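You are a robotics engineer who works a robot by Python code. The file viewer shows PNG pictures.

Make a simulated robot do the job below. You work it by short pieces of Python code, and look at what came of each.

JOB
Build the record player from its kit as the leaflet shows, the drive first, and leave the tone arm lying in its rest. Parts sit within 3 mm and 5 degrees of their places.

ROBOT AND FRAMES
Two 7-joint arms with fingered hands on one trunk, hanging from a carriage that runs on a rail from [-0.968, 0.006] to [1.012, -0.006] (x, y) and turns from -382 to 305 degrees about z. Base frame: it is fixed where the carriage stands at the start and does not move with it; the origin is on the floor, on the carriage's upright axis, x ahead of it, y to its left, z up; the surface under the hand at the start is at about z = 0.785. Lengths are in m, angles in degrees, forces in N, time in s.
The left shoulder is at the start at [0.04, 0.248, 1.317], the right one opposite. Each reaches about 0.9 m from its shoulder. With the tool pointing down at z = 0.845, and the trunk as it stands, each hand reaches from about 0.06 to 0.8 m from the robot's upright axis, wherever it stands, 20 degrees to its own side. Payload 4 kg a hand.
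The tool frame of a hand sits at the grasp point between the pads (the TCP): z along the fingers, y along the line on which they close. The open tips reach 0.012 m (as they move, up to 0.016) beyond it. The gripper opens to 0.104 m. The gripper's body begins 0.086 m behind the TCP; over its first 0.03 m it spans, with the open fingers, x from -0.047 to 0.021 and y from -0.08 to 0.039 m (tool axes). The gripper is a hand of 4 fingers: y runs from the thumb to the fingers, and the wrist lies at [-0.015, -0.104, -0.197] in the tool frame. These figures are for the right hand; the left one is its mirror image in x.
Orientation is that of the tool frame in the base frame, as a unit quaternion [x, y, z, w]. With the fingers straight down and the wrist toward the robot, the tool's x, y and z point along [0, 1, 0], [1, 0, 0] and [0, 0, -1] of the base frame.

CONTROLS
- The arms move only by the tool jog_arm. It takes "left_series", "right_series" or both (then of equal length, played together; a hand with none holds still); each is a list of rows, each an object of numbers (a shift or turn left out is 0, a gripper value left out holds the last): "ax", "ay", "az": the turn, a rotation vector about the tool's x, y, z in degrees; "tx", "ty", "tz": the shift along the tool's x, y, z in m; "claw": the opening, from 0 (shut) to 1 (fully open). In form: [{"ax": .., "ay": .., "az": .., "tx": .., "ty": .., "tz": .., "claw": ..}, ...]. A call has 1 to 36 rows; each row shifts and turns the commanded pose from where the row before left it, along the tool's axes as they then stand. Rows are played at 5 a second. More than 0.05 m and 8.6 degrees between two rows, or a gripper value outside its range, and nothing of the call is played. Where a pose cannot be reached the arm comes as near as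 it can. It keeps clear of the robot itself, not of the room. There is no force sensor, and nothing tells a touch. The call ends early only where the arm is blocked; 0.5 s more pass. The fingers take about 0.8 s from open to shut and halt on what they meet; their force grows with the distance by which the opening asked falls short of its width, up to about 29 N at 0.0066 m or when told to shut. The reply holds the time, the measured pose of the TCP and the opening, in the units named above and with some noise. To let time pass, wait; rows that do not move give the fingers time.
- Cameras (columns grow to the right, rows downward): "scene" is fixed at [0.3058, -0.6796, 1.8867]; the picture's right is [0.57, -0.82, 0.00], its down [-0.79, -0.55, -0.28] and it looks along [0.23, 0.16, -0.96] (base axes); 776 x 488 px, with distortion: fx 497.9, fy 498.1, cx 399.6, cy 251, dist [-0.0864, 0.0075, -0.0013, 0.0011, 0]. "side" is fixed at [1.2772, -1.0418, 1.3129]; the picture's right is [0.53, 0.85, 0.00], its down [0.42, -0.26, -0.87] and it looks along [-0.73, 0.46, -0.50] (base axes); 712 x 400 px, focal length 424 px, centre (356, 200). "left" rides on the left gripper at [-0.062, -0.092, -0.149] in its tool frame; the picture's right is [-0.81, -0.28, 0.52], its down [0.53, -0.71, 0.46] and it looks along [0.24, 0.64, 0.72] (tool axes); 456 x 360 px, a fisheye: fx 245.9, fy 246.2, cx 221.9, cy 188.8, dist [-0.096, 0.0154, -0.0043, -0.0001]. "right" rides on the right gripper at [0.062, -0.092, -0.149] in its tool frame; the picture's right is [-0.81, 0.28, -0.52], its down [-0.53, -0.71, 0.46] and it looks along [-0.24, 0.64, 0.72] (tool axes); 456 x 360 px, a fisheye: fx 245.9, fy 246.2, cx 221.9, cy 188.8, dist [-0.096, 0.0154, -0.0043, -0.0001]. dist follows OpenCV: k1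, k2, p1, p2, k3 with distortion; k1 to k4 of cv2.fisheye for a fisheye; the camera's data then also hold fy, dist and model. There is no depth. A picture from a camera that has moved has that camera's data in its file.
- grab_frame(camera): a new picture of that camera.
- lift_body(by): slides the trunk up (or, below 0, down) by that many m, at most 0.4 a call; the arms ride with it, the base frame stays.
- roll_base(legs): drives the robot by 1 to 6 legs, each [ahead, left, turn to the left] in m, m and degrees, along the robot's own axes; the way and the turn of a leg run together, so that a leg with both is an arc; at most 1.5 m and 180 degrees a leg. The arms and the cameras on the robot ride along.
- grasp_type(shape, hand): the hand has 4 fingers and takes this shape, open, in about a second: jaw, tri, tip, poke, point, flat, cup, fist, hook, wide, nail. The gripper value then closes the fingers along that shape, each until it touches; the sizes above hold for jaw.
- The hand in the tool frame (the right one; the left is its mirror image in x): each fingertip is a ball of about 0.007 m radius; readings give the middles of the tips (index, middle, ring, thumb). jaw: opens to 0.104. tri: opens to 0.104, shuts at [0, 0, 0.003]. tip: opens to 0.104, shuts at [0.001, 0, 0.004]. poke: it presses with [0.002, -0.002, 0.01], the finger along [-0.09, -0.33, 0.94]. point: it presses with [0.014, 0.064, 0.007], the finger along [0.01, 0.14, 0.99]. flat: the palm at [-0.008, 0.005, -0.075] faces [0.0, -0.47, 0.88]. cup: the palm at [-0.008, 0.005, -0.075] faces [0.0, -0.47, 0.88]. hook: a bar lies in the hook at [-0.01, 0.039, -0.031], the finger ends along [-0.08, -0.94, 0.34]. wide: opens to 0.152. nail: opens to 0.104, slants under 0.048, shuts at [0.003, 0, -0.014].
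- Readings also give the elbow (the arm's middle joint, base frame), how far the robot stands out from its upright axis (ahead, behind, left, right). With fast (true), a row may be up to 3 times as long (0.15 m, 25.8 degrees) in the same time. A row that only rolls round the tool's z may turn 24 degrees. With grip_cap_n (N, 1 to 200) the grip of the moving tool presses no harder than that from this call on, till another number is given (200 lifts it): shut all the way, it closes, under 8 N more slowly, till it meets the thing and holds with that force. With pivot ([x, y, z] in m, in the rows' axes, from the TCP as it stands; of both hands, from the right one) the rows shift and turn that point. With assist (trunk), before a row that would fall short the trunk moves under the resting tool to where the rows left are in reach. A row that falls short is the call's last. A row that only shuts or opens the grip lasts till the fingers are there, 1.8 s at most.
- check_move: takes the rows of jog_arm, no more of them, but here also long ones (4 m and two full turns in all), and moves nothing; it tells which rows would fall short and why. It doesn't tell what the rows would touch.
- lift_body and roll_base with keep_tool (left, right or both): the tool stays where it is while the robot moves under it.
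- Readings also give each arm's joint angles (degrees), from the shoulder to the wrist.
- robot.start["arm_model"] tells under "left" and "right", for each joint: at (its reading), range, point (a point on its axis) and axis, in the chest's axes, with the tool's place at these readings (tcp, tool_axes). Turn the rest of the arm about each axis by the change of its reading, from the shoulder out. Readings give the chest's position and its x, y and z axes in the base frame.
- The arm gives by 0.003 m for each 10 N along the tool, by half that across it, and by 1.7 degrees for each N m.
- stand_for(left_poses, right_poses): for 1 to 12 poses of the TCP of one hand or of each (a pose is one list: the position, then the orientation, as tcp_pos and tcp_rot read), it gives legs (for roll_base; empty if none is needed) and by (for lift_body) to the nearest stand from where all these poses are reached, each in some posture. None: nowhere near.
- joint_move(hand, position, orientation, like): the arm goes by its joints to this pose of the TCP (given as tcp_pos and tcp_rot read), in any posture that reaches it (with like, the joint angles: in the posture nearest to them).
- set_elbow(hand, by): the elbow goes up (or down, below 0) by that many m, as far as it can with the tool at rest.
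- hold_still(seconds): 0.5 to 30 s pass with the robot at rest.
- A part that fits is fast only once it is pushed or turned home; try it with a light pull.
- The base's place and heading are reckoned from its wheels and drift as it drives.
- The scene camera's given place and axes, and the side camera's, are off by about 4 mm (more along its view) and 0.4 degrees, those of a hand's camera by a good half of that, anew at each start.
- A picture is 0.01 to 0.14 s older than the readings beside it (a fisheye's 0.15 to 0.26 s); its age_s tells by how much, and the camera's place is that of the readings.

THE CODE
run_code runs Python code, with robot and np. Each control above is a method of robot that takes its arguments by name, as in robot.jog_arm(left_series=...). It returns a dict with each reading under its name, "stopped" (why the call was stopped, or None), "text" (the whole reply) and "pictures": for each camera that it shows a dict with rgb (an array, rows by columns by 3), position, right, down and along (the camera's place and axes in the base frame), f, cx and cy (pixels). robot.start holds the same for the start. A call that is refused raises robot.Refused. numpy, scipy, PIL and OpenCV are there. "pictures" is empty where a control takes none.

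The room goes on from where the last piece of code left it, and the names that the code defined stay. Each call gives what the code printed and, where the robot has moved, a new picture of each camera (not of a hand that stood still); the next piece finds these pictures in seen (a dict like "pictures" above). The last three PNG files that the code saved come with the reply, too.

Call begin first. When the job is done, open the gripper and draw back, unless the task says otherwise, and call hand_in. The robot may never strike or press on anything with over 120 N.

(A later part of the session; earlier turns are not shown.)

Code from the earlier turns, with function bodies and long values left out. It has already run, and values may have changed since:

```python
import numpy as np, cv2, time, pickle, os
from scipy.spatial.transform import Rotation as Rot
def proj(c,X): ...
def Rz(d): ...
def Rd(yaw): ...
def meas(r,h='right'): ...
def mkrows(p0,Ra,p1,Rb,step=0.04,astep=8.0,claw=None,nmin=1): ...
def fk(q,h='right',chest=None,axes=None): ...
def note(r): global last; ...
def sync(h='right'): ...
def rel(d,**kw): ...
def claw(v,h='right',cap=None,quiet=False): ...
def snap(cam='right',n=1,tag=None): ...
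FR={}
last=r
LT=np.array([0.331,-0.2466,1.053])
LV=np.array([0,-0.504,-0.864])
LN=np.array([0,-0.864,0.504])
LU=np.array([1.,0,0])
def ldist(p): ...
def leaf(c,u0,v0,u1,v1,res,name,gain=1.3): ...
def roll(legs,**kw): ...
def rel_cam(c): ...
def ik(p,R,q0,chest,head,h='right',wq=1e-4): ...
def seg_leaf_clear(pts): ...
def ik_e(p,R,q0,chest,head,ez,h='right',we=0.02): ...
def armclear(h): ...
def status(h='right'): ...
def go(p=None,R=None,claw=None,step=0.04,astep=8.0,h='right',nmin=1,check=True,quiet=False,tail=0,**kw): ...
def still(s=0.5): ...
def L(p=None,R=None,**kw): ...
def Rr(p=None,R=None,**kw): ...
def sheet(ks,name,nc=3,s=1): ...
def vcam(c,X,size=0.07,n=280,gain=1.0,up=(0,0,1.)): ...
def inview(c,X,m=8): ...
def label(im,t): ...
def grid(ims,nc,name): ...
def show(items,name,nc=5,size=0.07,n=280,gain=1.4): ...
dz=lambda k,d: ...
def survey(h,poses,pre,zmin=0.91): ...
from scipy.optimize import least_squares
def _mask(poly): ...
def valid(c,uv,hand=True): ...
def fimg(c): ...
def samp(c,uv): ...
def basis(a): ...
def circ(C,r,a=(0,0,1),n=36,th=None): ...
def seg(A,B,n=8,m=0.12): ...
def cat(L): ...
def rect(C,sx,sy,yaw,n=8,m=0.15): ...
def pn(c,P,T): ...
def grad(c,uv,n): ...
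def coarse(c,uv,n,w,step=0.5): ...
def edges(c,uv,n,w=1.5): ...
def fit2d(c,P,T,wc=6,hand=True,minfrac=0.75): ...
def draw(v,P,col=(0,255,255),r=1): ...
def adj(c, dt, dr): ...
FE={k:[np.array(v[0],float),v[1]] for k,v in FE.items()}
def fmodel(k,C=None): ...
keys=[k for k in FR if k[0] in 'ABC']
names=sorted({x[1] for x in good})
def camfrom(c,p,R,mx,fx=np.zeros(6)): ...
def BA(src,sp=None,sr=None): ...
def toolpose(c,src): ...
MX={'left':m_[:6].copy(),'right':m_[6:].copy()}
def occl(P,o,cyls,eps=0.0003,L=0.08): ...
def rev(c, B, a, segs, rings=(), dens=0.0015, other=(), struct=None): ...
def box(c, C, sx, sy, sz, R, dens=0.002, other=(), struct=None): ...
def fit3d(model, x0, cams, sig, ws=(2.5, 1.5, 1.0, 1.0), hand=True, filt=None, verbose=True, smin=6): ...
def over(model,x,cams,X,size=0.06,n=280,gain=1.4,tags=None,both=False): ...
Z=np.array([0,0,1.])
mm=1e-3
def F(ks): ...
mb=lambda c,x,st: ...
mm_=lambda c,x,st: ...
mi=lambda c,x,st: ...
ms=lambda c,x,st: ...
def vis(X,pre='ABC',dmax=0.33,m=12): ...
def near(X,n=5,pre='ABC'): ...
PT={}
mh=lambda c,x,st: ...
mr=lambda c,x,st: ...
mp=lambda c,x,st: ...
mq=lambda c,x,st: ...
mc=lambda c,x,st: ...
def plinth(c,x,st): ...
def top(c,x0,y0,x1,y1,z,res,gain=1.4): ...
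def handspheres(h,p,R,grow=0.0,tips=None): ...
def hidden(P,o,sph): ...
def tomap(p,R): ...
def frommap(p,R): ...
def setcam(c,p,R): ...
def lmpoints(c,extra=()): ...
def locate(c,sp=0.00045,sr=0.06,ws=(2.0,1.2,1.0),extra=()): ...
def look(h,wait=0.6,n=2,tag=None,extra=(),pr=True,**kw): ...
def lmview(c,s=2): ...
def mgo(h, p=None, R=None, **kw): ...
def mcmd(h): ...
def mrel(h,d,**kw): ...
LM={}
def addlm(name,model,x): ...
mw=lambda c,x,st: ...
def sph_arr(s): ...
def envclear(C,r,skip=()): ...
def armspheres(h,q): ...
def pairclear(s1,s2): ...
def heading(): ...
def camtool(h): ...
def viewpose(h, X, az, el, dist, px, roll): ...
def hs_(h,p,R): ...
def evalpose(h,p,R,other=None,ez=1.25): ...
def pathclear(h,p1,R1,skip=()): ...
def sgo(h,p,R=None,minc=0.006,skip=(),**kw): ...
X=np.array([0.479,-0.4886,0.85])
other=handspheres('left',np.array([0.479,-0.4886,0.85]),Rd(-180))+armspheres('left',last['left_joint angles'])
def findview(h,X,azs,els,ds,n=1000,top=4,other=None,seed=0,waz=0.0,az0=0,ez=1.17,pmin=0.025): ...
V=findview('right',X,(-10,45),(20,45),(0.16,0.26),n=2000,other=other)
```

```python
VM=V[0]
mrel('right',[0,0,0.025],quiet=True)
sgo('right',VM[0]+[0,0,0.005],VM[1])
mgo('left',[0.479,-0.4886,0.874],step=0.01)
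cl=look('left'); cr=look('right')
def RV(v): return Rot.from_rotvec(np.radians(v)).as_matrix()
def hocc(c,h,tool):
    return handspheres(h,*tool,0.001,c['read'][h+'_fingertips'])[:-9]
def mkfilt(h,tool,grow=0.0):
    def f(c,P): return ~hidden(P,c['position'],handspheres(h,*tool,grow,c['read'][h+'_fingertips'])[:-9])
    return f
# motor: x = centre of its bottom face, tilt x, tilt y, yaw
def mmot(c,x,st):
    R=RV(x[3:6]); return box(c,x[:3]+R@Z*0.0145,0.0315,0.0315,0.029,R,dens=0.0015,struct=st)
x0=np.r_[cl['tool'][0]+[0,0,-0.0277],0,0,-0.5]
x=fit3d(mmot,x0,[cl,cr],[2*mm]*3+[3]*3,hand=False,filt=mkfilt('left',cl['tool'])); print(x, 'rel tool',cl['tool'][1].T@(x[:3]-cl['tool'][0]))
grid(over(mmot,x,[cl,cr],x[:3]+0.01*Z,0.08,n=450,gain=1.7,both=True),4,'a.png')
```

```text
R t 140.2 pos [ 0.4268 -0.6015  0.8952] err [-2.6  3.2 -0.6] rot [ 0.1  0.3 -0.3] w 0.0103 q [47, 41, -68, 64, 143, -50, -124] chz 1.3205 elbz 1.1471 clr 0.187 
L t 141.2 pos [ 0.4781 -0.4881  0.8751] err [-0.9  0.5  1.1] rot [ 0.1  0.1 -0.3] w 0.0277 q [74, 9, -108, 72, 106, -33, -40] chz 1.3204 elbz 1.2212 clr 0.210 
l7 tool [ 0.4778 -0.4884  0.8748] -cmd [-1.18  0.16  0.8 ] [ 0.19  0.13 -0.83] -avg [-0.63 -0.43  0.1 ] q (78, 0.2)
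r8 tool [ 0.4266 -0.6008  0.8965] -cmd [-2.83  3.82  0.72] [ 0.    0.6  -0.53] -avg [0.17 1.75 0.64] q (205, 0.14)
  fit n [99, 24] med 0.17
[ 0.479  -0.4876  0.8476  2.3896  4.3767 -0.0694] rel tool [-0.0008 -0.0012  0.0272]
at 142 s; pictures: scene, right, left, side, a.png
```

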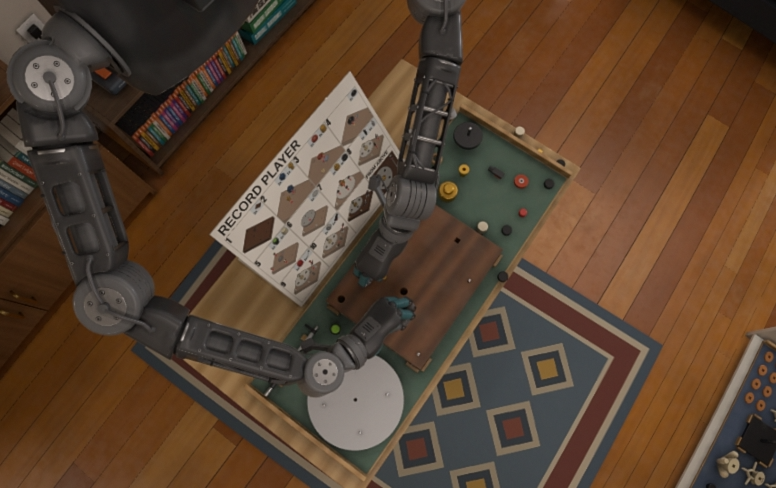

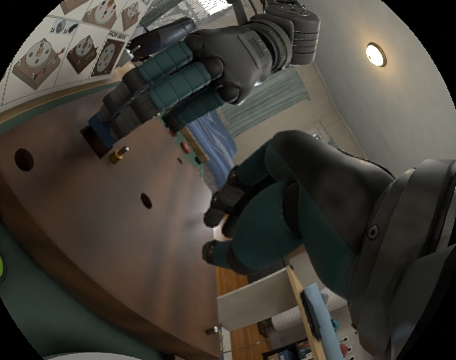

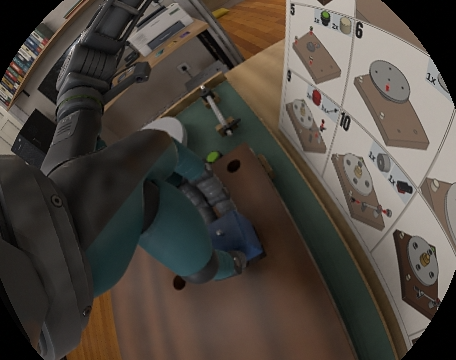

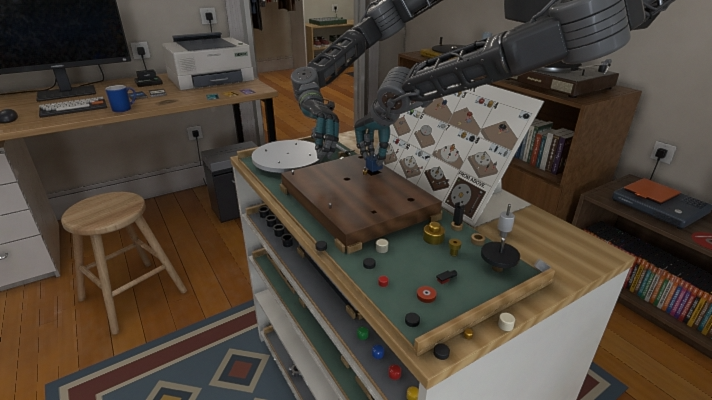

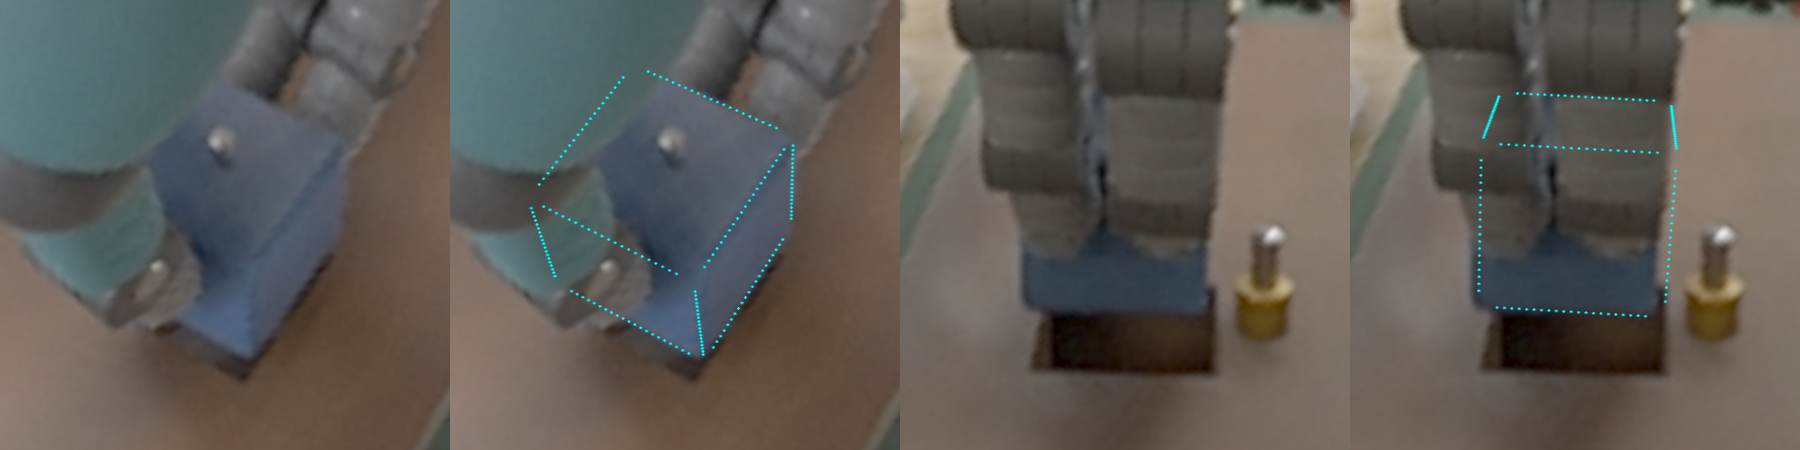

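```python
RES=0.0005; LW,LH=880,640; LO=LT-0.01*LU-0.01*LV
def leafwarp(c,O=None,U=None,V=None,sph=None):
    O=LO if O is None else O; U=LU if U is None else U; V=LV if V is None else V
    uu,vv=np.meshgrid(np.arange(LW)*RES,np.arange(LH)*RES); X=O+uu[...,None]*U+vv[...,None]*V
    p=proj(c,X).astype(np.float32); g=cv2.remap(fimg(c).mean(2),p[...,0],p[...,1],cv2.INTER_CUBIC)
    ok=valid(c,p)&((X-c['position'])@c['along']>0.02)
    sc=np.minimum(np.linalg.norm(np.gradient(p,axis=0),axis=-1),np.linalg.norm(np.gradient(p,axis=1),axis=-1))
    return g,ok,sc
HW=14; TP=[]
refs=[(k,)+leafwarp(FR[k]) for k in('L1','L2','L3','L0')]
cands=[]
for k,g,ok,sc in refs:
    m=cv2.erode(ok.astype(np.uint8),np.ones((2*HW+9,2*HW+9),np.uint8)); m[:40]=0;m[-45:]=0;m[:,:40]=0;m[:,-55:]=0
    if k=='L0': m&=(proj(FR[k],LO+np.arange(LW)[None,:,None]*RES*LU+np.arange(LH)[:,None,None]*RES*LV)[...,0]<205).astype(np.uint8)
    gs=cv2.GaussianBlur(g,(0,0),1.5)
    for u,v in cv2.goodFeaturesToTrack(gs,150,0.03,22,mask=m,blockSize=15).reshape(-1,2).astype(int):
        cands.append((-sc[v,u],u,v,gs[v-HW:v+HW+1,u-HW:u+HW+1].copy()))
cands.sort(key=lambda x:x[0])
for s_,u,v,t in cands:
    if -s_>0.33 and all(np.hypot(u-a,v-b)>26 for a,b,_ in TP): TP.append((u,v,t))
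print(len(TP))
def leafmatch(c,uv0=None,O=None,U=None,V=None,SR=16,thr=0.85):
    O=LO if O is None else O; U=LU if U is None else U; V=LV if V is None else V
    if (c['position']-O)@LN<0.03: return []
    g,ok,sc=leafwarp(c,O,U,V); g=cv2.GaussianBlur(g,(0,0),1.2); out=[]
    for i,(u,v,t) in enumerate(TP):
        if uv0 is not None:
            if not np.isfinite(uv0[i,0]): continue
            u,v=int(round(uv0[i,0]/RES)),int(round(uv0[i,1]/RES))
        a=HW+SR
        if u-a<0 or v-a<0 or u+a>=LW or v+a>=LH or not ok[v-HW:v+HW+1,u-HW:u+HW+1].all() or sc[v,u]<0.2: continue
        m=cv2.matchTemplate(g[v-a:v+a+1,u-a:u+a+1],t,cv2.TM_CCOEFF_NORMED); j,k=np.unravel_index(m.argmax(),m.shape)
        if m[j,k]<thr or min(j,k)==0 or max(j,k)==2*SR: continue
        gx=(m[j,k+1]-m[j,k-1])/2; gy=(m[j+1,k]-m[j-1,k])/2
        H=np.array([[m[j,k+1]-2*m[j,k]+m[j,k-1],(m[j+1,k+1]+m[j-1,k-1]-m[j+1,k-1]-m[j-1,k+1])/4],[0,m[j+1,k]-2*m[j,k]+m[j-1,k]]]); H[1,0]=H[0,1]
        if np.linalg.det(H)<=0: continue
        d=-np.linalg.solve(H,[gx,gy])
        if abs(d).max()>1: continue
        out.append((i,proj(c,O+(u+k-SR+d[0])*RES*U+(v+j-SR+d[1])*RES*V)))
    return out
allk=keys+['l1','l2','l4','l5','r6','l7','r8']
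LOB={k:leafmatch(FR[k]) for k in allk}; print({k:len(v) for k,v in LOB.items() if v})
```

```text
138
{'A8': 3, 'B1': 15, 'B2': 31, 'C0': 23, 'C3': 37, 'C4': 1, 'l5': 59, 'r6': 21, 'l7': 48, 'r8': 7}
at 142 s; pictures: none, as the robot has not moved
```

```python
from scipy.sparse import lil_matrix
FE['mhole'][1]=('r',0.0332); FE['sq'][1]=('r',0.011); FE['mhole'][0]=PT['mhole'][:3].copy()
for f in('knobA','knobB','cap'): FE[f]=[PT[f][:3].copy(),PT[f][3]]
FE['sub'][1]=0.0342
pobs=[]
for k in allk:
    c=FR[k]; oh='left' if c['cam']=='right' else 'right'
    for f in names:
        if not inview(c,FE[f][0]) or np.linalg.norm(FE[f][0]-c['position'])>0.42: continue
        if f=='mhole' and k in('l5','l7','r8'): continue
        P,T=fmodel(f)
        if f=='mhole' or f=='sq': P,T=rect(FE[f][0],FE[f][1][1],FE[f][1][1],-0.4)
        if hidden(P,c['position'],handspheres(oh,*meas(c['read'],oh),0,c['read'][oh+'_fingertips'])).mean()>0.2: continue
        if k in('l1','l2','l4','l5','l7') and hidden(P,c['position'],handspheres('left',*c['tool'],0.002,c['read']['left_fingertips'])[:-12]).mean()>0.1: continue
        res=fit2d(c,P,T,wc=2.5,minfrac=0.9)
        if res is not None and res[2]<0.25 and res[3]>0.8: pobs.append((k,f,proj(c,FE[f][0])+res[0]))
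cnt=np.zeros(len(TP),int)
for k,v in LOB.items():
    for i,u in v: cnt[i]+=1
use=[i for i in range(len(TP)) if cnt[i]>=2]; print(len(use),len(pobs),[ (k,f) for k,f,_ in pobs if k in('l5','l7','r6','r8')])
nN=len(names); nU=len(use); i_m=3*nN; i_f=i_m+12; i_p=i_f+6*len(allk); i_u=i_p+3
x0=np.r_[np.concatenate([FE[n][0] for n in names]),MX['left'],MX['right'],np.zeros(6*len(allk)+3),np.array([[TP[i][0]*RES,TP[i][1]*RES] for i in use]).ravel()]
def plane(pp):
    Q=Rot.from_rotvec(pp[1]*LU+pp[2]*LV).as_matrix(); C=LO+0.22*LU+0.16*LV; U=Q@LU;V=Q@LV
    return C+pp[0]*LN-0.22*U-0.16*V,U,V
fo={k:([names.index(f) for kk,f,u in pobs if kk==k],[use.index(i) for i,u in LOB[k] if i in use],np.array([u for kk,f,u in pobs if kk==k]+[u for i,u in LOB[k] if i in use]).reshape(-1,2)) for k in allk}
def fBA(x):
    X=x[:i_m].reshape(-1,3); m=x[i_m:i_f]; ff=x[i_f:i_p].reshape(-1,6); O,U,V=plane(x[i_p:i_u]); uv=x[i_u:].reshape(-1,2); XL=O+uv[:,:1]*U+uv[:,1:]*V; r=[]
    for i,k in enumerate(allk):
        a,b,u=fo[k]; c=camfrom(FR[k],*FR[k]['avg'],m[:6] if FR[k]['cam']=='left' else m[6:],ff[i])
        r.append(((proj(c,np.vstack([X[a],XL[b]]))-u)/np.r_[[0.12]*len(a),[0.25]*len(b)][:,None]).ravel())
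    return np.concatenate(r+[m/np.tile([.002]*3+[np.radians(.3)]*3,2),(ff/np.array([0.00042]*3+[np.radians(0.06)]*3)).ravel()])
r0=fBA(x0); J=lil_matrix((len(r0),len(x0)),dtype=int); row=0
for i,k in enumerate(allk):
    a,b,u=fo[k]; n=2*len(u); J[row:row+n,i_m:i_f]=1; J[row:row+n,i_f+6*i:i_f+6*i+6]=1
    for j in a: J[row:row+2,3*j:3*j+3]=1; row+=2
    for j in b: J[row:row+2,i_u+2*j:i_u+2*j+2]=1; J[row:row+2,i_p:i_u]=1; row+=2
nob=row
for j in range(i_m,i_p): J[row,j]=1; row+=1
from scipy.optimize._numdiff import approx_derivative,group_columns
grp=group_columns(J); x=x0.copy()
for it in range(12):
    r=fBA(x); Jm=approx_derivative(fBA,x,method='2-point',abs_step=1e-6,sparsity=(J,grp)).toarray(); w=np.ones(len(r)); cs=(8,4,2.5)[min(it,2)]; w[:nob]=1/(1+(r[:nob]/cs)**2)
    x=x-np.linalg.solve(Jm.T@(w[:,None]*Jm)+1e-3*np.eye(len(x)),Jm.T@(w*r))
r=fBA(x); print('med',np.median(abs(r[:nob])),'mount',x[i_m:i_m+3]*1e3,np.degrees(x[i_m+3:i_m+6]),x[i_m+6:i_m+9]*1e3,np.degrees(x[i_m+9:i_f]),'plane',x[i_p:i_u])
ff=x[i_f:i_p].reshape(-1,6); print(ff[:,:3].std(0)*1e3,np.degrees(ff[:,3:].std(0)))
for i,k in enumerate(allk):
    if k[0] in 'lr': print(k,(ff[i,:3]*1e3).round(2),np.degrees(ff[i,3:]).round(2))
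for n,X_ in zip(names,x[:i_m].reshape(-1,3)): print(n,X_,((X_-FE[n][0])*1e3).round(2))
xBA=x.copy()
```

```text
60 106 [('l5', 'hole_tl'), ('r6', 'hole_c'), ('r6', 'hole_tl'), ('r6', 'mhole'), ('l7', 'hole_tl'), ('r8', 'hole_c'), ('r8', 'hole_tl'), ('r8', 'sq')]
med 0.1387194074752074 mount [ 0.2745 -0.1919 -0.663 ] [-0.035  -0.2051  0.1601] [ 1.3073 -0.4198 -2.6909] [0.1891 0.1364 0.1375] plane [-0.0039  0.0052  0.0055]
[0.3138 0.3586 0.3412] [0.0207 0.0249 0.034 ]
l1 [-0.26 -0.12  0.02] [-0.02  0.   -0.  ]
l2 [ 0.18  0.18 -0.27] [-0.   -0.03  0.01]
l4 [ 0.35 -0.61 -0.2 ] [-0.01  0.01  0.02]
l5 [-0.17 -0.16 -0.01] [0.02 0.01 0.  ]
r6 [0.29 0.36 0.2 ] [ 0.04  0.   -0.04]
l7 [0.35 0.51 0.63] [0.02 0.02 0.02]
r8 [ 0.   0.4 -0. ] [-0.01 -0.02 -0.06]
bearing [ 0.8017 -0.5124  0.8247] [-0.18 -0.09  1.39]
cap [ 0.7992 -0.6825  0.8056] [ 0.03 -0.38  0.97]
hole_c [ 0.4787 -0.5656  0.8385] [ 0.08 -0.37  1.35]
hole_tl [ 0.3872 -0.4651  0.8382] [ 0.3  -0.32  1.14]
hole_tr [ 0.642  -0.4965  0.8387] [-0.03 -0.22  1.56]
idler [ 0.866  -0.6379  0.8035] [-0.14 -0.15  1.15]
knobA [ 0.7127 -0.6239  0.812 ] [-0.03 -0.09  1.1 ]
knobB [ 0.9804 -0.5647  0.8021] [-0.12  0.08  1.11]
mhole [ 0.4791 -0.4889  0.8382] [ 0.01 -0.35  1.38]
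sq [ 0.6414 -0.5964  0.8385] [-0.05 -0.11  1.41]
sub [ 0.8789 -0.4726  0.8338] [-0.17  0.27  1.21]
at 142 s; pictures: none, as the robot has not moved
```

```python
MX={'left':xBA[i_m:i_m+6].copy(),'right':xBA[i_m+6:i_f].copy()}
for i,k in enumerate(allk):
    c=FR[k]; p,R=c['avg']; setcam(c,p+ff[i,:3],Rot.from_rotvec(ff[i,3:]).as_matrix()@R)
LPO,LPU,LPV=plane(xBA[i_p:i_u]); LUV=np.full((len(TP),2),np.nan); LUV[use]=xBA[i_u:].reshape(-1,2)
ZP=0.8384
for n,X_ in zip(names,xBA[:i_m].reshape(-1,3)): FE[n][0]=X_.copy()
MOD={'hole_c':mh,'hole_tl':mh,'hole_tr':mh,'sq':mr,'mhole':mr,'bearing':mb,'idler':mi,'sub':ms,'knobA':mc,'knobB':mc,'cap':mc,'pad2':mc,'pad3':mc,'weight':mw}
for f,m in MOD.items():
    x=PT[f].copy(); x[2]+=0.0013; ks=near(x[:3],8); sig=np.full(len(x),mm); 
    if m is mr: sig[5]=1
    PT[f]=fit3d(m,x,[FR[k] for k in ks],sig,verbose=False,ws=(1.5,1,1)); addlm(f,m,PT[f]); print(f,PT[f])
PT['plinth']=fit3d(plinth,PT['plinth'],F('B0 B1 B2 B3 B4 C0 C1 C2 C3 C4 A5 A6 A7 r6'),[2*mm]*4+[1],ws=(2,1.5,1)); addlm('plinth',plinth,PT['plinth']); print(PT['plinth'])
mq=lambda c,x,st: rev(c,np.r_[x[:2],ZP],Z,[(0,x[2],x[3])],struct=st,dens=0.001)
mp=lambda c,x,st: rev(c,np.r_[x[:2],ZP],Z,[(0,x[2],x[3]),(x[2],x[4],x[5])],struct=st,dens=0.001)
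for f in('pinA','pinB'):
    ks=near(np.r_[PT[f][:2],0.845],6); PT[f]=fit3d(mq,PT[f],[FR[k] for k in ks]+([FR['r8']] if f=='pinB' else [FR['r6']]),[mm]*4,verbose=False); print(f,PT[f]); addlm(f,mq,PT[f])
PT['post']=fit3d(mp,[0.4790,-0.5146,0.009,0.005,0.019,0.002],F('C1 B3 C2 C0 B2 r8 r6'),[0.5*mm,0.5*mm,mm,0.3*mm,mm,0.2*mm],ws=(1,1,1)); print('post',PT['post'])
def locate(c,sp=0.00042,sr=0.06,ws=(2.0,1.2,1.0),extra=(),leaf=True):
    p0,R0_=c['avg']; setcam(c,p0,R0_); P,T,ids=lmpoints(c,extra); sig=np.array([sp]*3+[np.radians(sr)]*3); z=np.zeros(6)
    def pose(z): x=z*sig; return p0+x[:3],Rot.from_rotvec(x[3:]).as_matrix()@R0_
    lo=leafmatch(c,LUV,LPO,LPU,LPV,SR=8 if sp<0.001 else 16) if leaf else []
    XL=np.array([LPO+LUV[i,0]*LPU+LUV[i,1]*LPV for i,u in lo]).reshape(-1,3); UL=np.array([u for i,u in lo]).reshape(-1,2)
    if len(P)<10: P,T=circ([0,0,0],0.01)
    cntw=np.ones(len(P))
    if len(ids)==len(P):
        for k_ in set(ids): cntw[ids==k_]=min(1,np.sqrt(25/(ids==k_).sum()))
    for w in ws:
        d_=camfrom(c,*pose(z),MX[c['cam']]); uv,n=pn(d_,P,T); d,s,k=edges(c,uv,n,w); k&=(s>6)&valid(c,uv)
        u=uv[k]+d[k,None]*n[k]; wt=np.clip(s[k]/25,0.2,1)*cntw[k]
        def f(z):
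            d_=camfrom(c,*pose(z),MX[c['cam']])
            return np.r_[((proj(d_,P[k])-u)*n[k]).sum(1)*wt/0.35,((proj(d_,XL)-UL)/0.25).ravel() if len(XL) else []]
        cs=max(1.0,w*0.9)
        def g(z): r=f(z); return np.r_[np.sign(r)*cs*np.sqrt(np.log1p((r/cs)**2)),z]
        z=least_squares(g,z,max_nfev=15).x
    r=f(z); setcam(c,*pose(z)); c['q']=(int(k.sum()),len(XL),round(float(np.median(abs(r)))*0.3,2) if len(r) else 0); c['corr']=z*sig
    return c
for c in(cl,cr): locate(c); print(c['tool'][0],c['corr'][:3]*1e3,np.degrees(c['corr'][3:]),c['q'])
x0=np.r_[cl['tool'][0]+[0,0,-0.0277],0,0,-0.5]
x=fit3d(mmot,x0,[cl,cr],[2*mm]*3+[3]*3,hand=False,filt=mkfilt('left',cl['tool'],-0.002)); print(x, 'rel tool',cl['tool'][1].T@(x[:3]-cl['tool'][0]))
def over2(model,x,cams,X,size,n=450,gain=1.7,lm=(),filt=None):
    ims=[]
    for c in cams:
        v=vcam(c,X,size,n,gain); ims.append(v['rgb'].copy()); P=model(c,x,None)[0]
        if filt is not None: P=P[filt(c,P)]
        draw(v,P)
        for k in lm: draw(v,(LM[k](c) if isinstance(k,str) else k(c))[0],(255,255,0))
        ims.append(v['rgb'])
    return ims
grid(over2(mmot,x,[cl,cr],x[:3]+0.005*Z,0.08,lm=['mhole',lambda c:mp(c,PT['post'],None)],filt=mkfilt('left',cl['tool'],-0.002)),4,'a.png')
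```

```text
hole_c [ 0.4787 -0.5656  0.8384  0.0083]
hole_tl [ 0.3872 -0.4651  0.8383  0.0084]
hole_tr [ 0.642  -0.4965  0.8387  0.0084]
sq [ 0.6414 -0.5965  0.8384  0.0107  0.0112 -0.6535]
mhole [ 0.4791 -0.4889  0.8382  0.0333  0.0332 -0.4507]
bearing [ 0.8018 -0.5124  0.8246  0.012   0.0096  0.0075  0.0295  0.0041]
idler [ 0.866  -0.6379  0.8036  0.0165  0.0085  0.0026]
sub [ 0.8789 -0.473   0.834   0.0342  0.0107  0.0033  0.0293]
knobA [ 0.7126 -0.6238  0.8121  0.0116  0.0174]
knobB [ 0.9805 -0.5647  0.802   0.0119  0.0174]
cap [ 0.7989 -0.6823  0.806   0.0085  0.0116]
pad2 [ 0.7409 -0.6739  0.8037  0.0119  0.0088]
pad3 [ 0.8998 -0.696   0.8038  0.0119  0.0086]
weight [ 0.7389 -0.51    0.8175  0.0213  0.0249  0.0096  0.0136]
  fit n [69, 111, 108, 86, 73, 132, 76, 95, 108, 83, 139, 43, 16, 101] med 0.143
[ 0.5238 -0.5658  0.3196  0.2494 -0.2496]
pinA [ 0.5783 -0.6679  0.0103  0.0027]
pinB [ 0.3861 -0.6671  0.01    0.0027]
  fit n [93, 85, 88, 91, 91, 97, 97] med 0.221
post [ 0.479  -0.5133  0.0089  0.0049  0.0193  0.0022]
[ 0.4788 -0.4875  0.8754] [0.3577 0.4708 0.7085] [0.0048 0.0082 0.0157] (86, 52, 0.09)
[ 0.4267 -0.6023  0.8958] [0.2795 0.3469 0.0078] [-0.0091  0.0762 -0.0267] (251, 6, 0.11)
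  fit n [103, 45] med 0.178
[ 0.4798 -0.4865  0.8492  3.3966  3.0106 -0.3292] rel tool [-0.001  -0.0011  0.0262]
at 142 s; pictures: a.png
```

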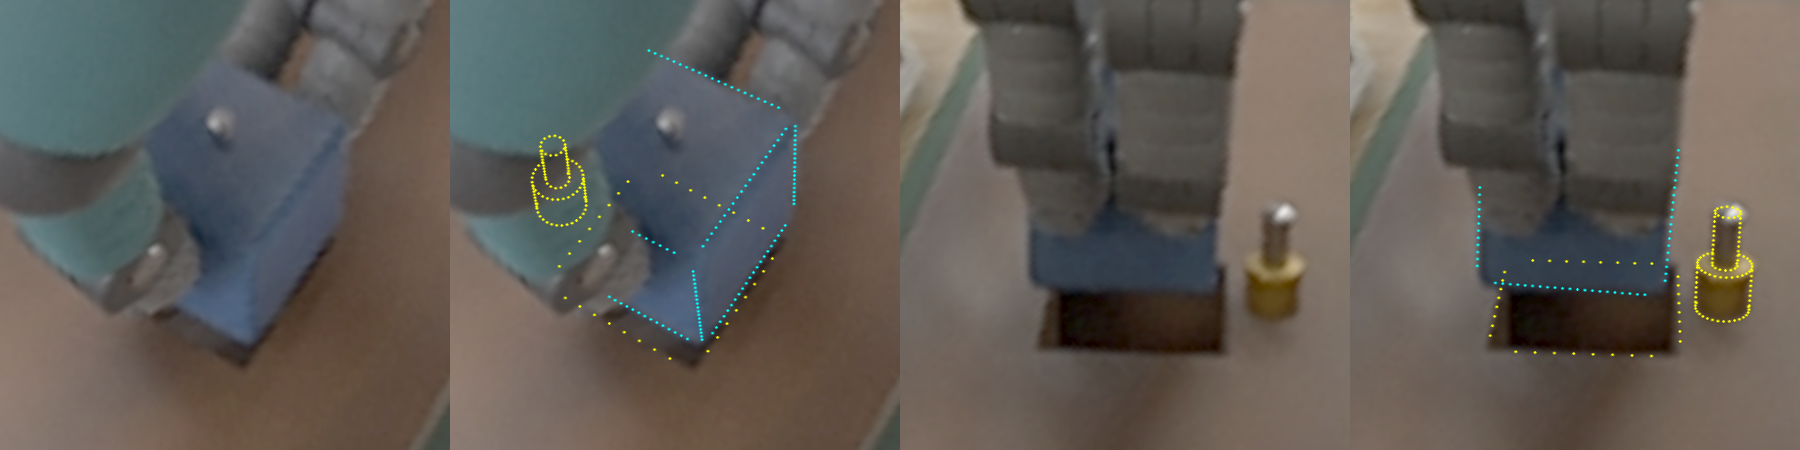

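```python
def mmot(c,x,st):
    R=RV(x[3:6]); return box(c,x[:3]+R@Z*0.0147,0.0315,0.0315,0.0294,R,dens=0.0015,struct=st)
fl=mkfilt('left',cl['tool'],-0.002)
x=fit3d(mmot,x0,[cl,cr],[2*mm]*3+[0.25,0.25,1],hand=False,filt=fl); print(x)
inh=cl['tool'][1].T@(x[:3]-cl['tool'][0]); print(inh)
tgt=np.array([0.4791,-0.4889,ZP+0.003])
mrel('left',tgt-x[:3],step=0.004)
cl=look('left'); cr=look('right',wait=0)
x0=np.r_[cl['tool'][0]+cl['tool'][1]@inh,0,0,-0.5]; fl=mkfilt('left',cl['tool'],-0.002)
x=fit3d(mmot,x0,[cl,cr],[1*mm]*3+[0.25,0.25,1],hand=False,filt=fl); print(x0,x,(x[:3]-tgt)*1e3)
grid(over2(mmot,x,[cl,cr],x[:3]+0.005*Z,0.07,lm=['mhole'],filt=fl),4,'a.png')
```

```text
fit n [96, 48] med 0.165
[ 0.4804 -0.4864  0.8497  3.2275  0.0036 -0.2742]
[-0.001  -0.0016  0.0257]
L t 143.4 pos [ 0.4775 -0.4883  0.866 ] err [-0.2  2.8  0.3] rot [ 0.1  0.1 -0.3] w 0.0275 q [73, 9, -108, 70, 106, -34, -41] chz 1.3204 elbz 1.2159 clr 0.208 
l9 tool [ 0.4773 -0.4895  0.8667] -cmd [-0.39  1.62  1.05] [ 0.18  0.12 -0.28] -avg [-0.02 -0.72  0.7 ] q (90, 50, 0.09)
r10 tool [ 0.4266 -0.6022  0.8959] -cmd [-2.77  2.43  0.16] [ 0.15  0.26 -0.49] -avg [0.63 0.35 0.18] q (240, 6, 0.1)
  fit n [90, 45] med 0.144
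[ 0.4789 -0.4883  0.841   0.      0.     -0.5   ] [ 0.4782 -0.4889  0.8405  0.0634  1.8491 -0.9019] [-0.8506 -0.0417 -0.8967]
at 144 s; pictures: scene, left, side, a.png
```

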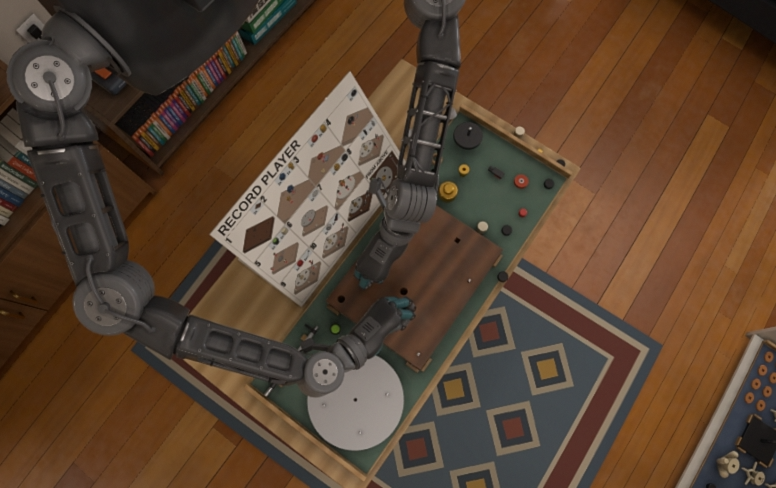

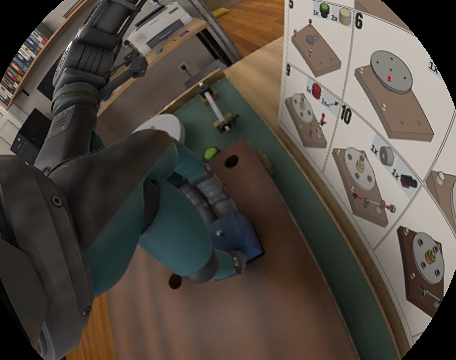

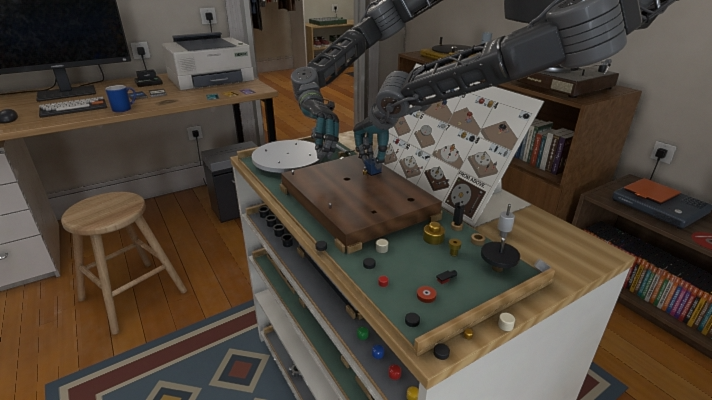

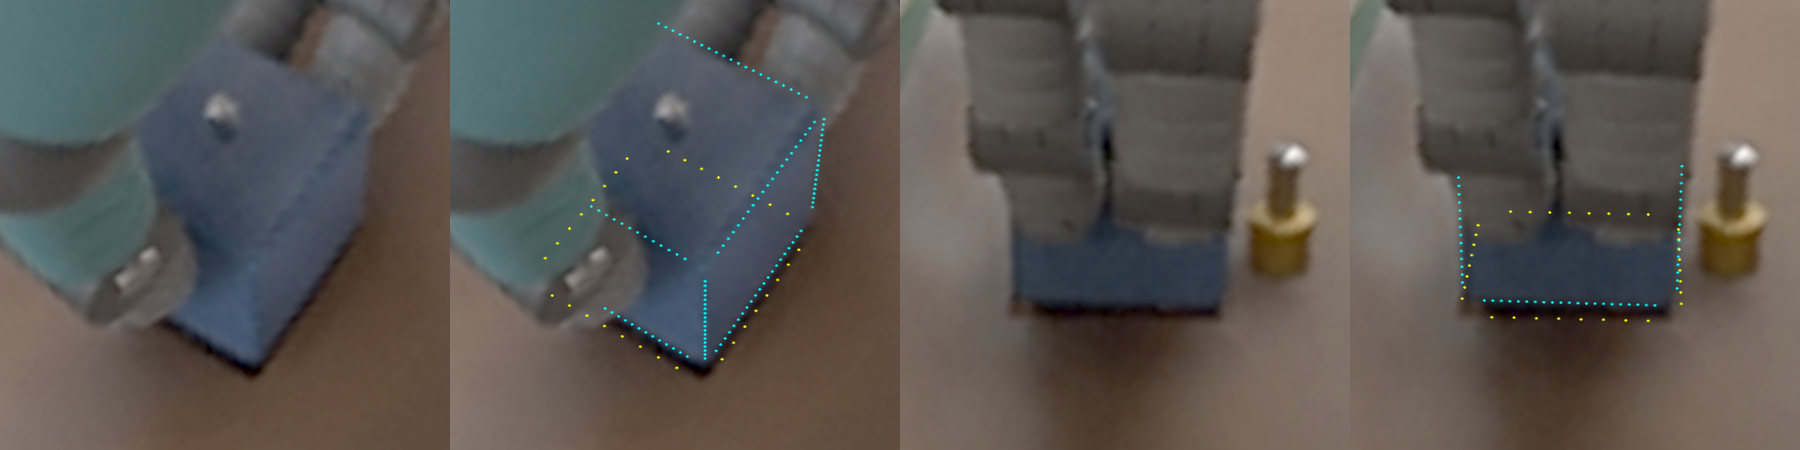

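```python
def fit3d(model,x0,cams,sig,ws=(2.5,1.5,1.0,1.0),hand=True,filt=None,verbose=True,smin=6,xi=None):
    x0=np.array(x0,float); x=x0.copy() if xi is None else np.array(xi,float); sig=np.array(sig,float)
    for w in ws:
        ob=[]
        for c in cams:
            P,T,stc=model(c,x,None); uv,n=pn(c,P,T); ok=valid(c,uv,hand)
            if filt is not None: ok&=filt(c,P)
            if ok.sum()<3: continue
            d,s,k=edges(c,uv[ok],n[ok],w); k&=s>smin; idx=np.where(ok)[0][k]
            if len(idx)<3: continue
            ob.append((c,stc,idx,uv[idx]+d[k,None]*n[idx],n[idx],np.clip(s[k]/25,0.2,1)*min(1,np.sqrt(30/len(idx)))))
        cs=max(1.0,w*0.9)
        def f0(z):
            xx=x0+z*sig
            return np.concatenate([((proj(c,model(c,xx,stc)[0][idx])-u)*n).sum(1)/0.3 for c,stc,idx,u,n,wt in ob])
        W=np.concatenate([o[5] for o in ob])
        def f(z): r=f0(z); return np.r_[W*np.sign(r)*cs*np.sqrt(np.log1p((r/cs)**2)),z]
        sol=least_squares(f,(x-x0)/sig,max_nfev=15); x=x0+sol.x*sig
    if verbose: print('  fit n',[len(o[2]) for o in ob],'med',round(np.median(abs(f0(sol.x)))*0.3,2))
    return x
def strip(cams,X,size=0.07,n=300,name='a.png',gain=1.7,nc=None):
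    grid([label(vcam(c,X if not callable(X) else X(c),size,n,gain)['rgb'],c.get('tag','')) for c in cams],nc or len(cams),name)
def handshift(c1,c2,X,size=0.02):
    # shift (mm, across the view) of the held part between two pictures of the hand's own camera
    u=proj(c1,X); r=int(size/np.linalg.norm(X-c1['position'])*246); a=fimg(c1); b=fimg(c2); u0,v0=int(u[0]),int(u[1])
    t=cv2.resize(a[v0-r:v0+r+1,u0-r:u0+r+1],None,fx=4,fy=4,interpolation=cv2.INTER_CUBIC); s=cv2.resize(b[v0-r-8:v0+r+9,u0-r-8:u0+r+9],None,fx=4,fy=4,interpolation=cv2.INTER_CUBIC)
    m=cv2.matchTemplate(s,t,cv2.TM_CCOEFF_NORMED); j,k=np.unravel_index(m.argmax(),m.shape)
    return np.round((np.array([k,j])-32)/4*np.linalg.norm(X-c1['position'])/246*1e3,1),round(float(m.max()),2)
mrel('left',[0.0005,0,0],quiet=True)
mrel('left',[0,0,-0.007],step=0.002)
cl2=look('left'); cr2=look('right',wait=0)
print(handshift(cl,cl2,x[:3]+0.029*Z,0.008),last['left_fingertips'])
strip([cl2,cr2],[0.479,-0.489,0.848])
```

```text
L t 145.4 pos [ 0.4774 -0.4888  0.8595] err [-0.8  2.3  0.8] rot [ 0.1  0.1 -0.3] w 0.0273 q [72, 8, -108, 69, 106, -33, -42] chz 1.3204 elbz 1.2089 clr 0.202 
l11 tool [ 0.4778 -0.489   0.8592] -cmd [-0.44  2.05  0.45] [ 0.22  0.11 -0.3 ] -avg [ 0.79 -0.79  0.1 ] q (90, 46, 0.09)
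r12 tool [ 0.4267 -0.6022  0.8959] -cmd [-2.74  2.45  0.09] [ 0.16  0.26 -0.48] -avg [0.66 0.41 0.05] q (226, 6, 0.09)
(array([0., 0.]), 0.99) [[-0.0081, 0.0202, 0.0038], [0.0076, 0.0196, 0.0036], [0.026, -0.0041, -0.0663], [-0.0003, -0.0222, 0.003]]
at 146 s; pictures: scene, left, side, a.png
```

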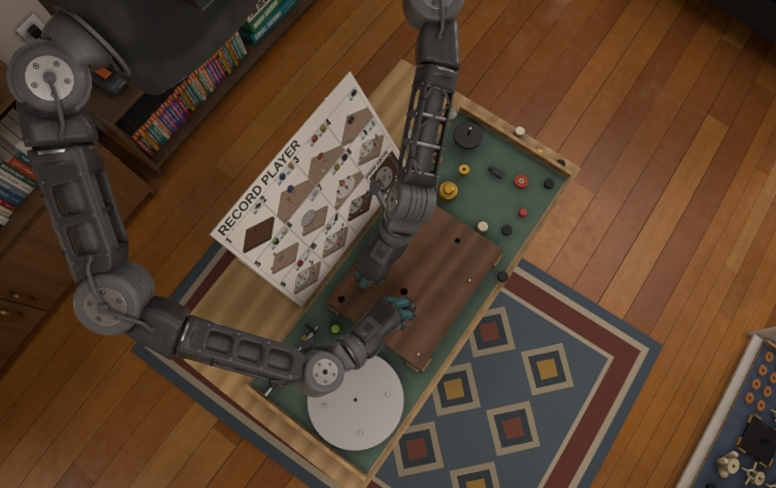

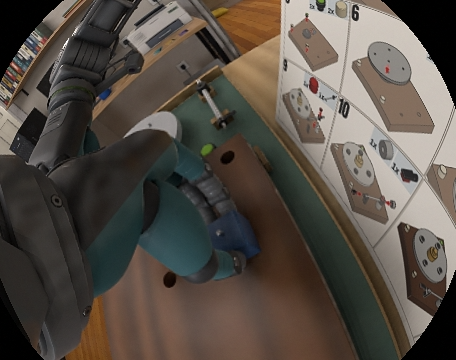

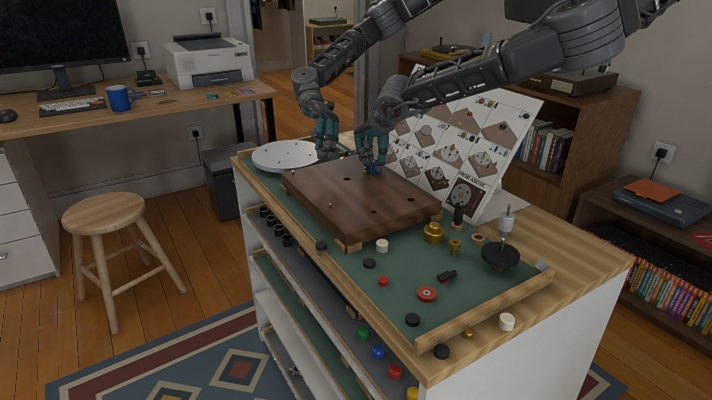

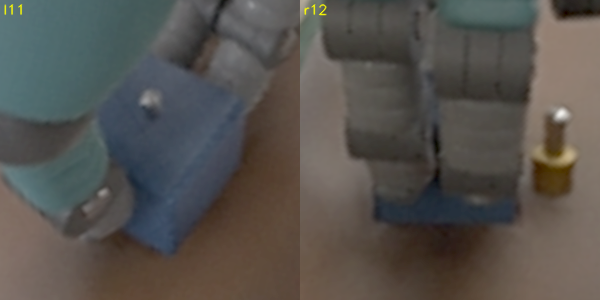

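```python
mrel('left',[0,0,-0.0095],step=0.0025)
cl3=look('left'); print(handshift(cl,cl3,x[:3]+0.029*Z,0.008))
claw(0.42,'left')
mrel('left',[0,0,0.03],step=0.01)
cl=look('left'); cr=look('right',wait=0)
def mtop(c,x,st):
    h=x[2]-ZP; return box(c,np.r_[x[:2],ZP+h/2],0.0315,0.0315,h,Rz(x[3]),dens=0.0015,struct=st)
fl=mkfilt('left',cl['tool'],0.0)
x=fit3d(mtop,[0.4791,-0.4889,0.849,-0.3],[cl,cr],[0.4*mm,0.4*mm,4*mm,1],ws=(4,3,2,1,1),hand=False,filt=fl); print(x,x[2]-ZP)
def mdepth(c,x,st): return (*rect(np.r_[PT['mhole'][:2],ZP-x[0]],0.0332,0.0332,-0.4),1)
def fdep(c,P):
    d=P-c['position']; Q=c['position']+d*((ZP-c['position'][2])/d[:,2])[:,None]; return (abs(Q[:,:2]-PT['mhole'][:2])<0.0145).all(1)
print('depth',fit3d(mdepth,[0.02],F('B3 C0 C2 B2'),[5*mm],ws=(4,3,2,1),filt=fdep,smin=2))
grid(over2(mtop,x,[cl,cr],x[:3],0.07,n=350,filt=fl),4,'a.png')
```

```text
L t 147.0 pos [ 0.4788 -0.4911  0.8503] err [ 0.6 -0.   1.1] rot [ 0.1  0.1 -0.2] w 0.0273 q [70, 8, -107, 67, 106, -33, -43] chz 1.3204 elbz 1.2016 clr 0.197 
l13 tool [ 0.4781 -0.4901  0.851 ] -cmd [-0.12  0.98  1.78] [ 0.25  0.02 -0.25] -avg [-0.24  0.31  0.32] q (86, 41, 0.09)
(array([ 0.2, -0.2]), 0.97)
w 0.0486 tips [[-0.0092, 0.0303, 0.0042], [0.0087, 0.0319, 0.0038], [0.0256, -0.0073, -0.0559], [-0.0004, -0.0313, 0.0038]] 
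L t 150.0 pos [ 0.4789 -0.4898  0.8798] err [0.7 1.3 0.6] rot [ 0.1  0.1 -0.2] w 0.043 q [75, 9, -109, 72, 106, -33, -39] chz 1.3202 elbz 1.2262 clr 0.212 
l14 tool [ 0.4779 -0.4889  0.8794] -cmd [-0.32  2.14  0.16] [ 0.16  0.1  -0.28] -avg [-0.07 -0.31  0.02] q (91, 53, 0.09)
r15 tool [ 0.4267 -0.6022  0.896 ] -cmd [-2.75  2.44  0.21] [ 0.14  0.27 -0.48] -avg [0.45 0.51 0.06] q (244, 6, 0.1)
  fit n [93, 83] med 0.22
[ 0.4789 -0.4883  0.8466 -0.884 ] 0.008188543673037119
  fit n [4, 9, 10, 9] med 0.27
depth [0.0221]
at 151 s; pictures: scene, left, side, a.png
```

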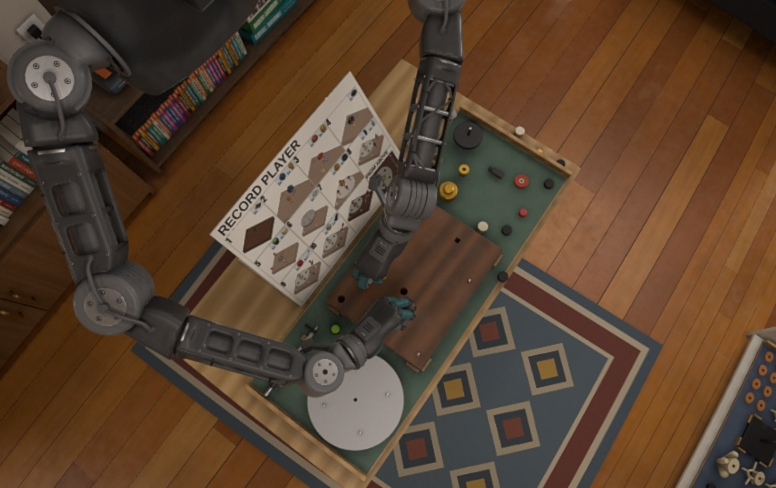

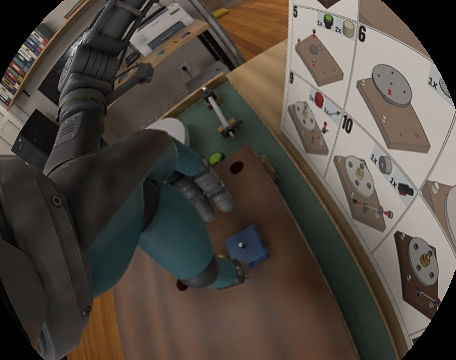

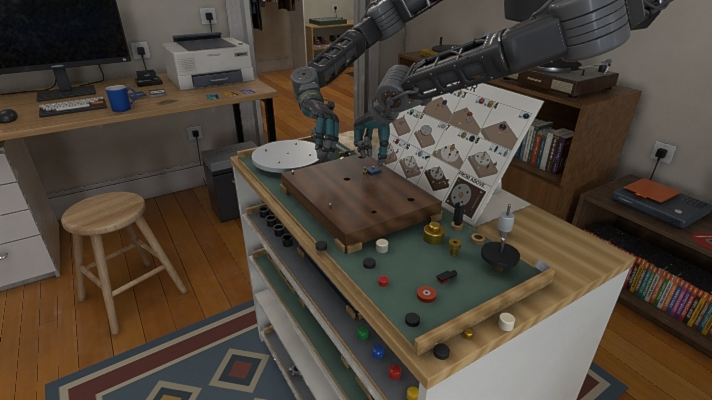

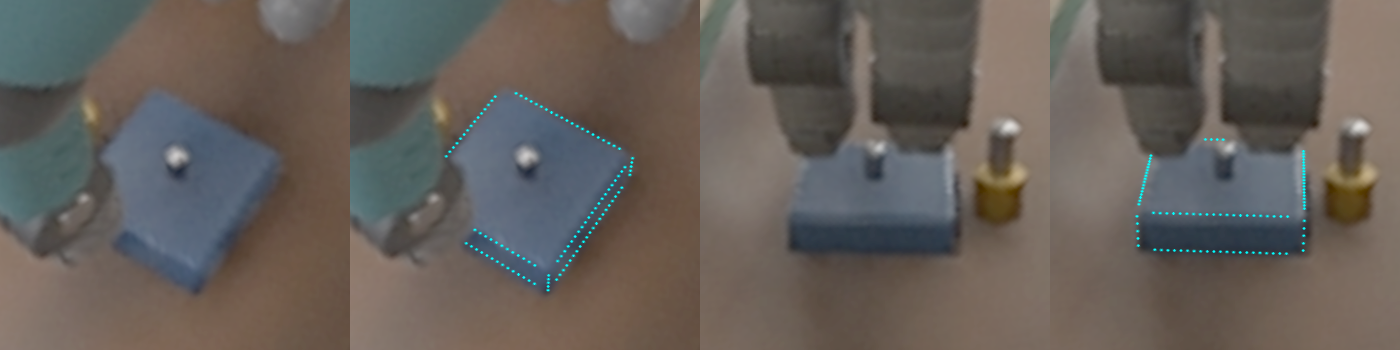

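```python
claw(0.09,'left')
e=cl['tool'][0]-cl['cmd'][0]
mgo('left',np.array([0.4791,-0.4887,0.862])-e*[1,1,0],step=0.01)
out=[]
for z in(0.857,0.854,0.851):
    mgo('left',np.r_[mcmd('left')[0][:2],z],step=0.002,quiet=True); c=look('left'); print(last['left_fingertips']); out.append(look('right',wait=0,pr=False))
mrel('left',[0,0,0.03],step=0.006,quiet=True); claw(0.42,'left',quiet=True)
cl=look('left'); cr=look('right',wait=0)
fl=mkfilt('left',cl['tool'],0.0)
x=fit3d(mtop,[0.4791,-0.4889,0.8466,-0.3],[cl,cr],[0.4*mm,0.4*mm,4*mm,1],ws=(2,1,1),hand=False,filt=fl); print(x,x[2]-ZP)
strip([FR['r15']]+out+[cr],[0.479,-0.489,0.848])
```

```text
w 0.0081 tips [[-0.0091, 0.0108, 0.0035], [0.0089, 0.0123, 0.0049], [0.0253, -0.0068, -0.0549], [0.0004, -0.013, 0.0032]] 
L t 152.8 pos [ 0.4791 -0.4894  0.8613] err [-0.3  1.4 -0.7] rot [ 0.1  0.1 -0.3] w 0.0087 q [72, 9, -108, 70, 106, -33, -42] chz 1.3202 elbz 1.2117 clr 0.204 
l16 tool [ 0.4785 -0.4893  0.8587] -cmd [-0.87  1.53  1.72] [ 0.26  0.21 -0.29] -avg [ 0.12 -0.14  0.24] q (90, 45, 0.11)
[[-0.0094, 0.0107, 0.0043], [0.0089, 0.0123, 0.0049], [0.0253, -0.0068, -0.0549], [0.0004, -0.013, 0.0032]]
l18 tool [ 0.4782 -0.4902  0.8584] -cmd [-1.2   0.6   4.39] [ 0.25  0.17 -0.23] -avg [ 0.54 -0.35  0.45] q (91, 45, 0.11)
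[[-0.0094, 0.0106, 0.004], [0.0098, 0.0123, 0.0033], [0.0253, -0.0068, -0.0549], [0.0004, -0.0134, 0.0017]]
l20 tool [ 0.4778 -0.4919  0.8568] -cmd [-1.62 -1.06  5.81] [ 0.19  0.29 -0.22] -avg [ 0.08 -0.57  0.73] q (91, 44, 0.09)
[[-0.0082, 0.0069, 0.0024], [0.0086, 0.009, 0.0021], [0.0255, -0.006, -0.061], [-0.0013, -0.0067, 0.0012]]
l22 tool [ 0.4797 -0.489   0.8811] -cmd [0.24 1.86 0.13] [ 0.18  0.12 -0.27] -avg [-1.03 -0.34 -0.26] q (94, 52, 0.09)
r23 tool [ 0.4268 -0.6023  0.896 ] -cmd [-2.65  2.42  0.2 ] [ 0.14  0.28 -0.48] -avg [ 0.1  -0.46  0.08] q (251, 6, 0.1)
  fit n [94, 94] med 0.24
[ 0.479  -0.4885  0.8464 -0.5971] 0.008003130402084668
at 160 s; pictures: scene, side, a.png
```

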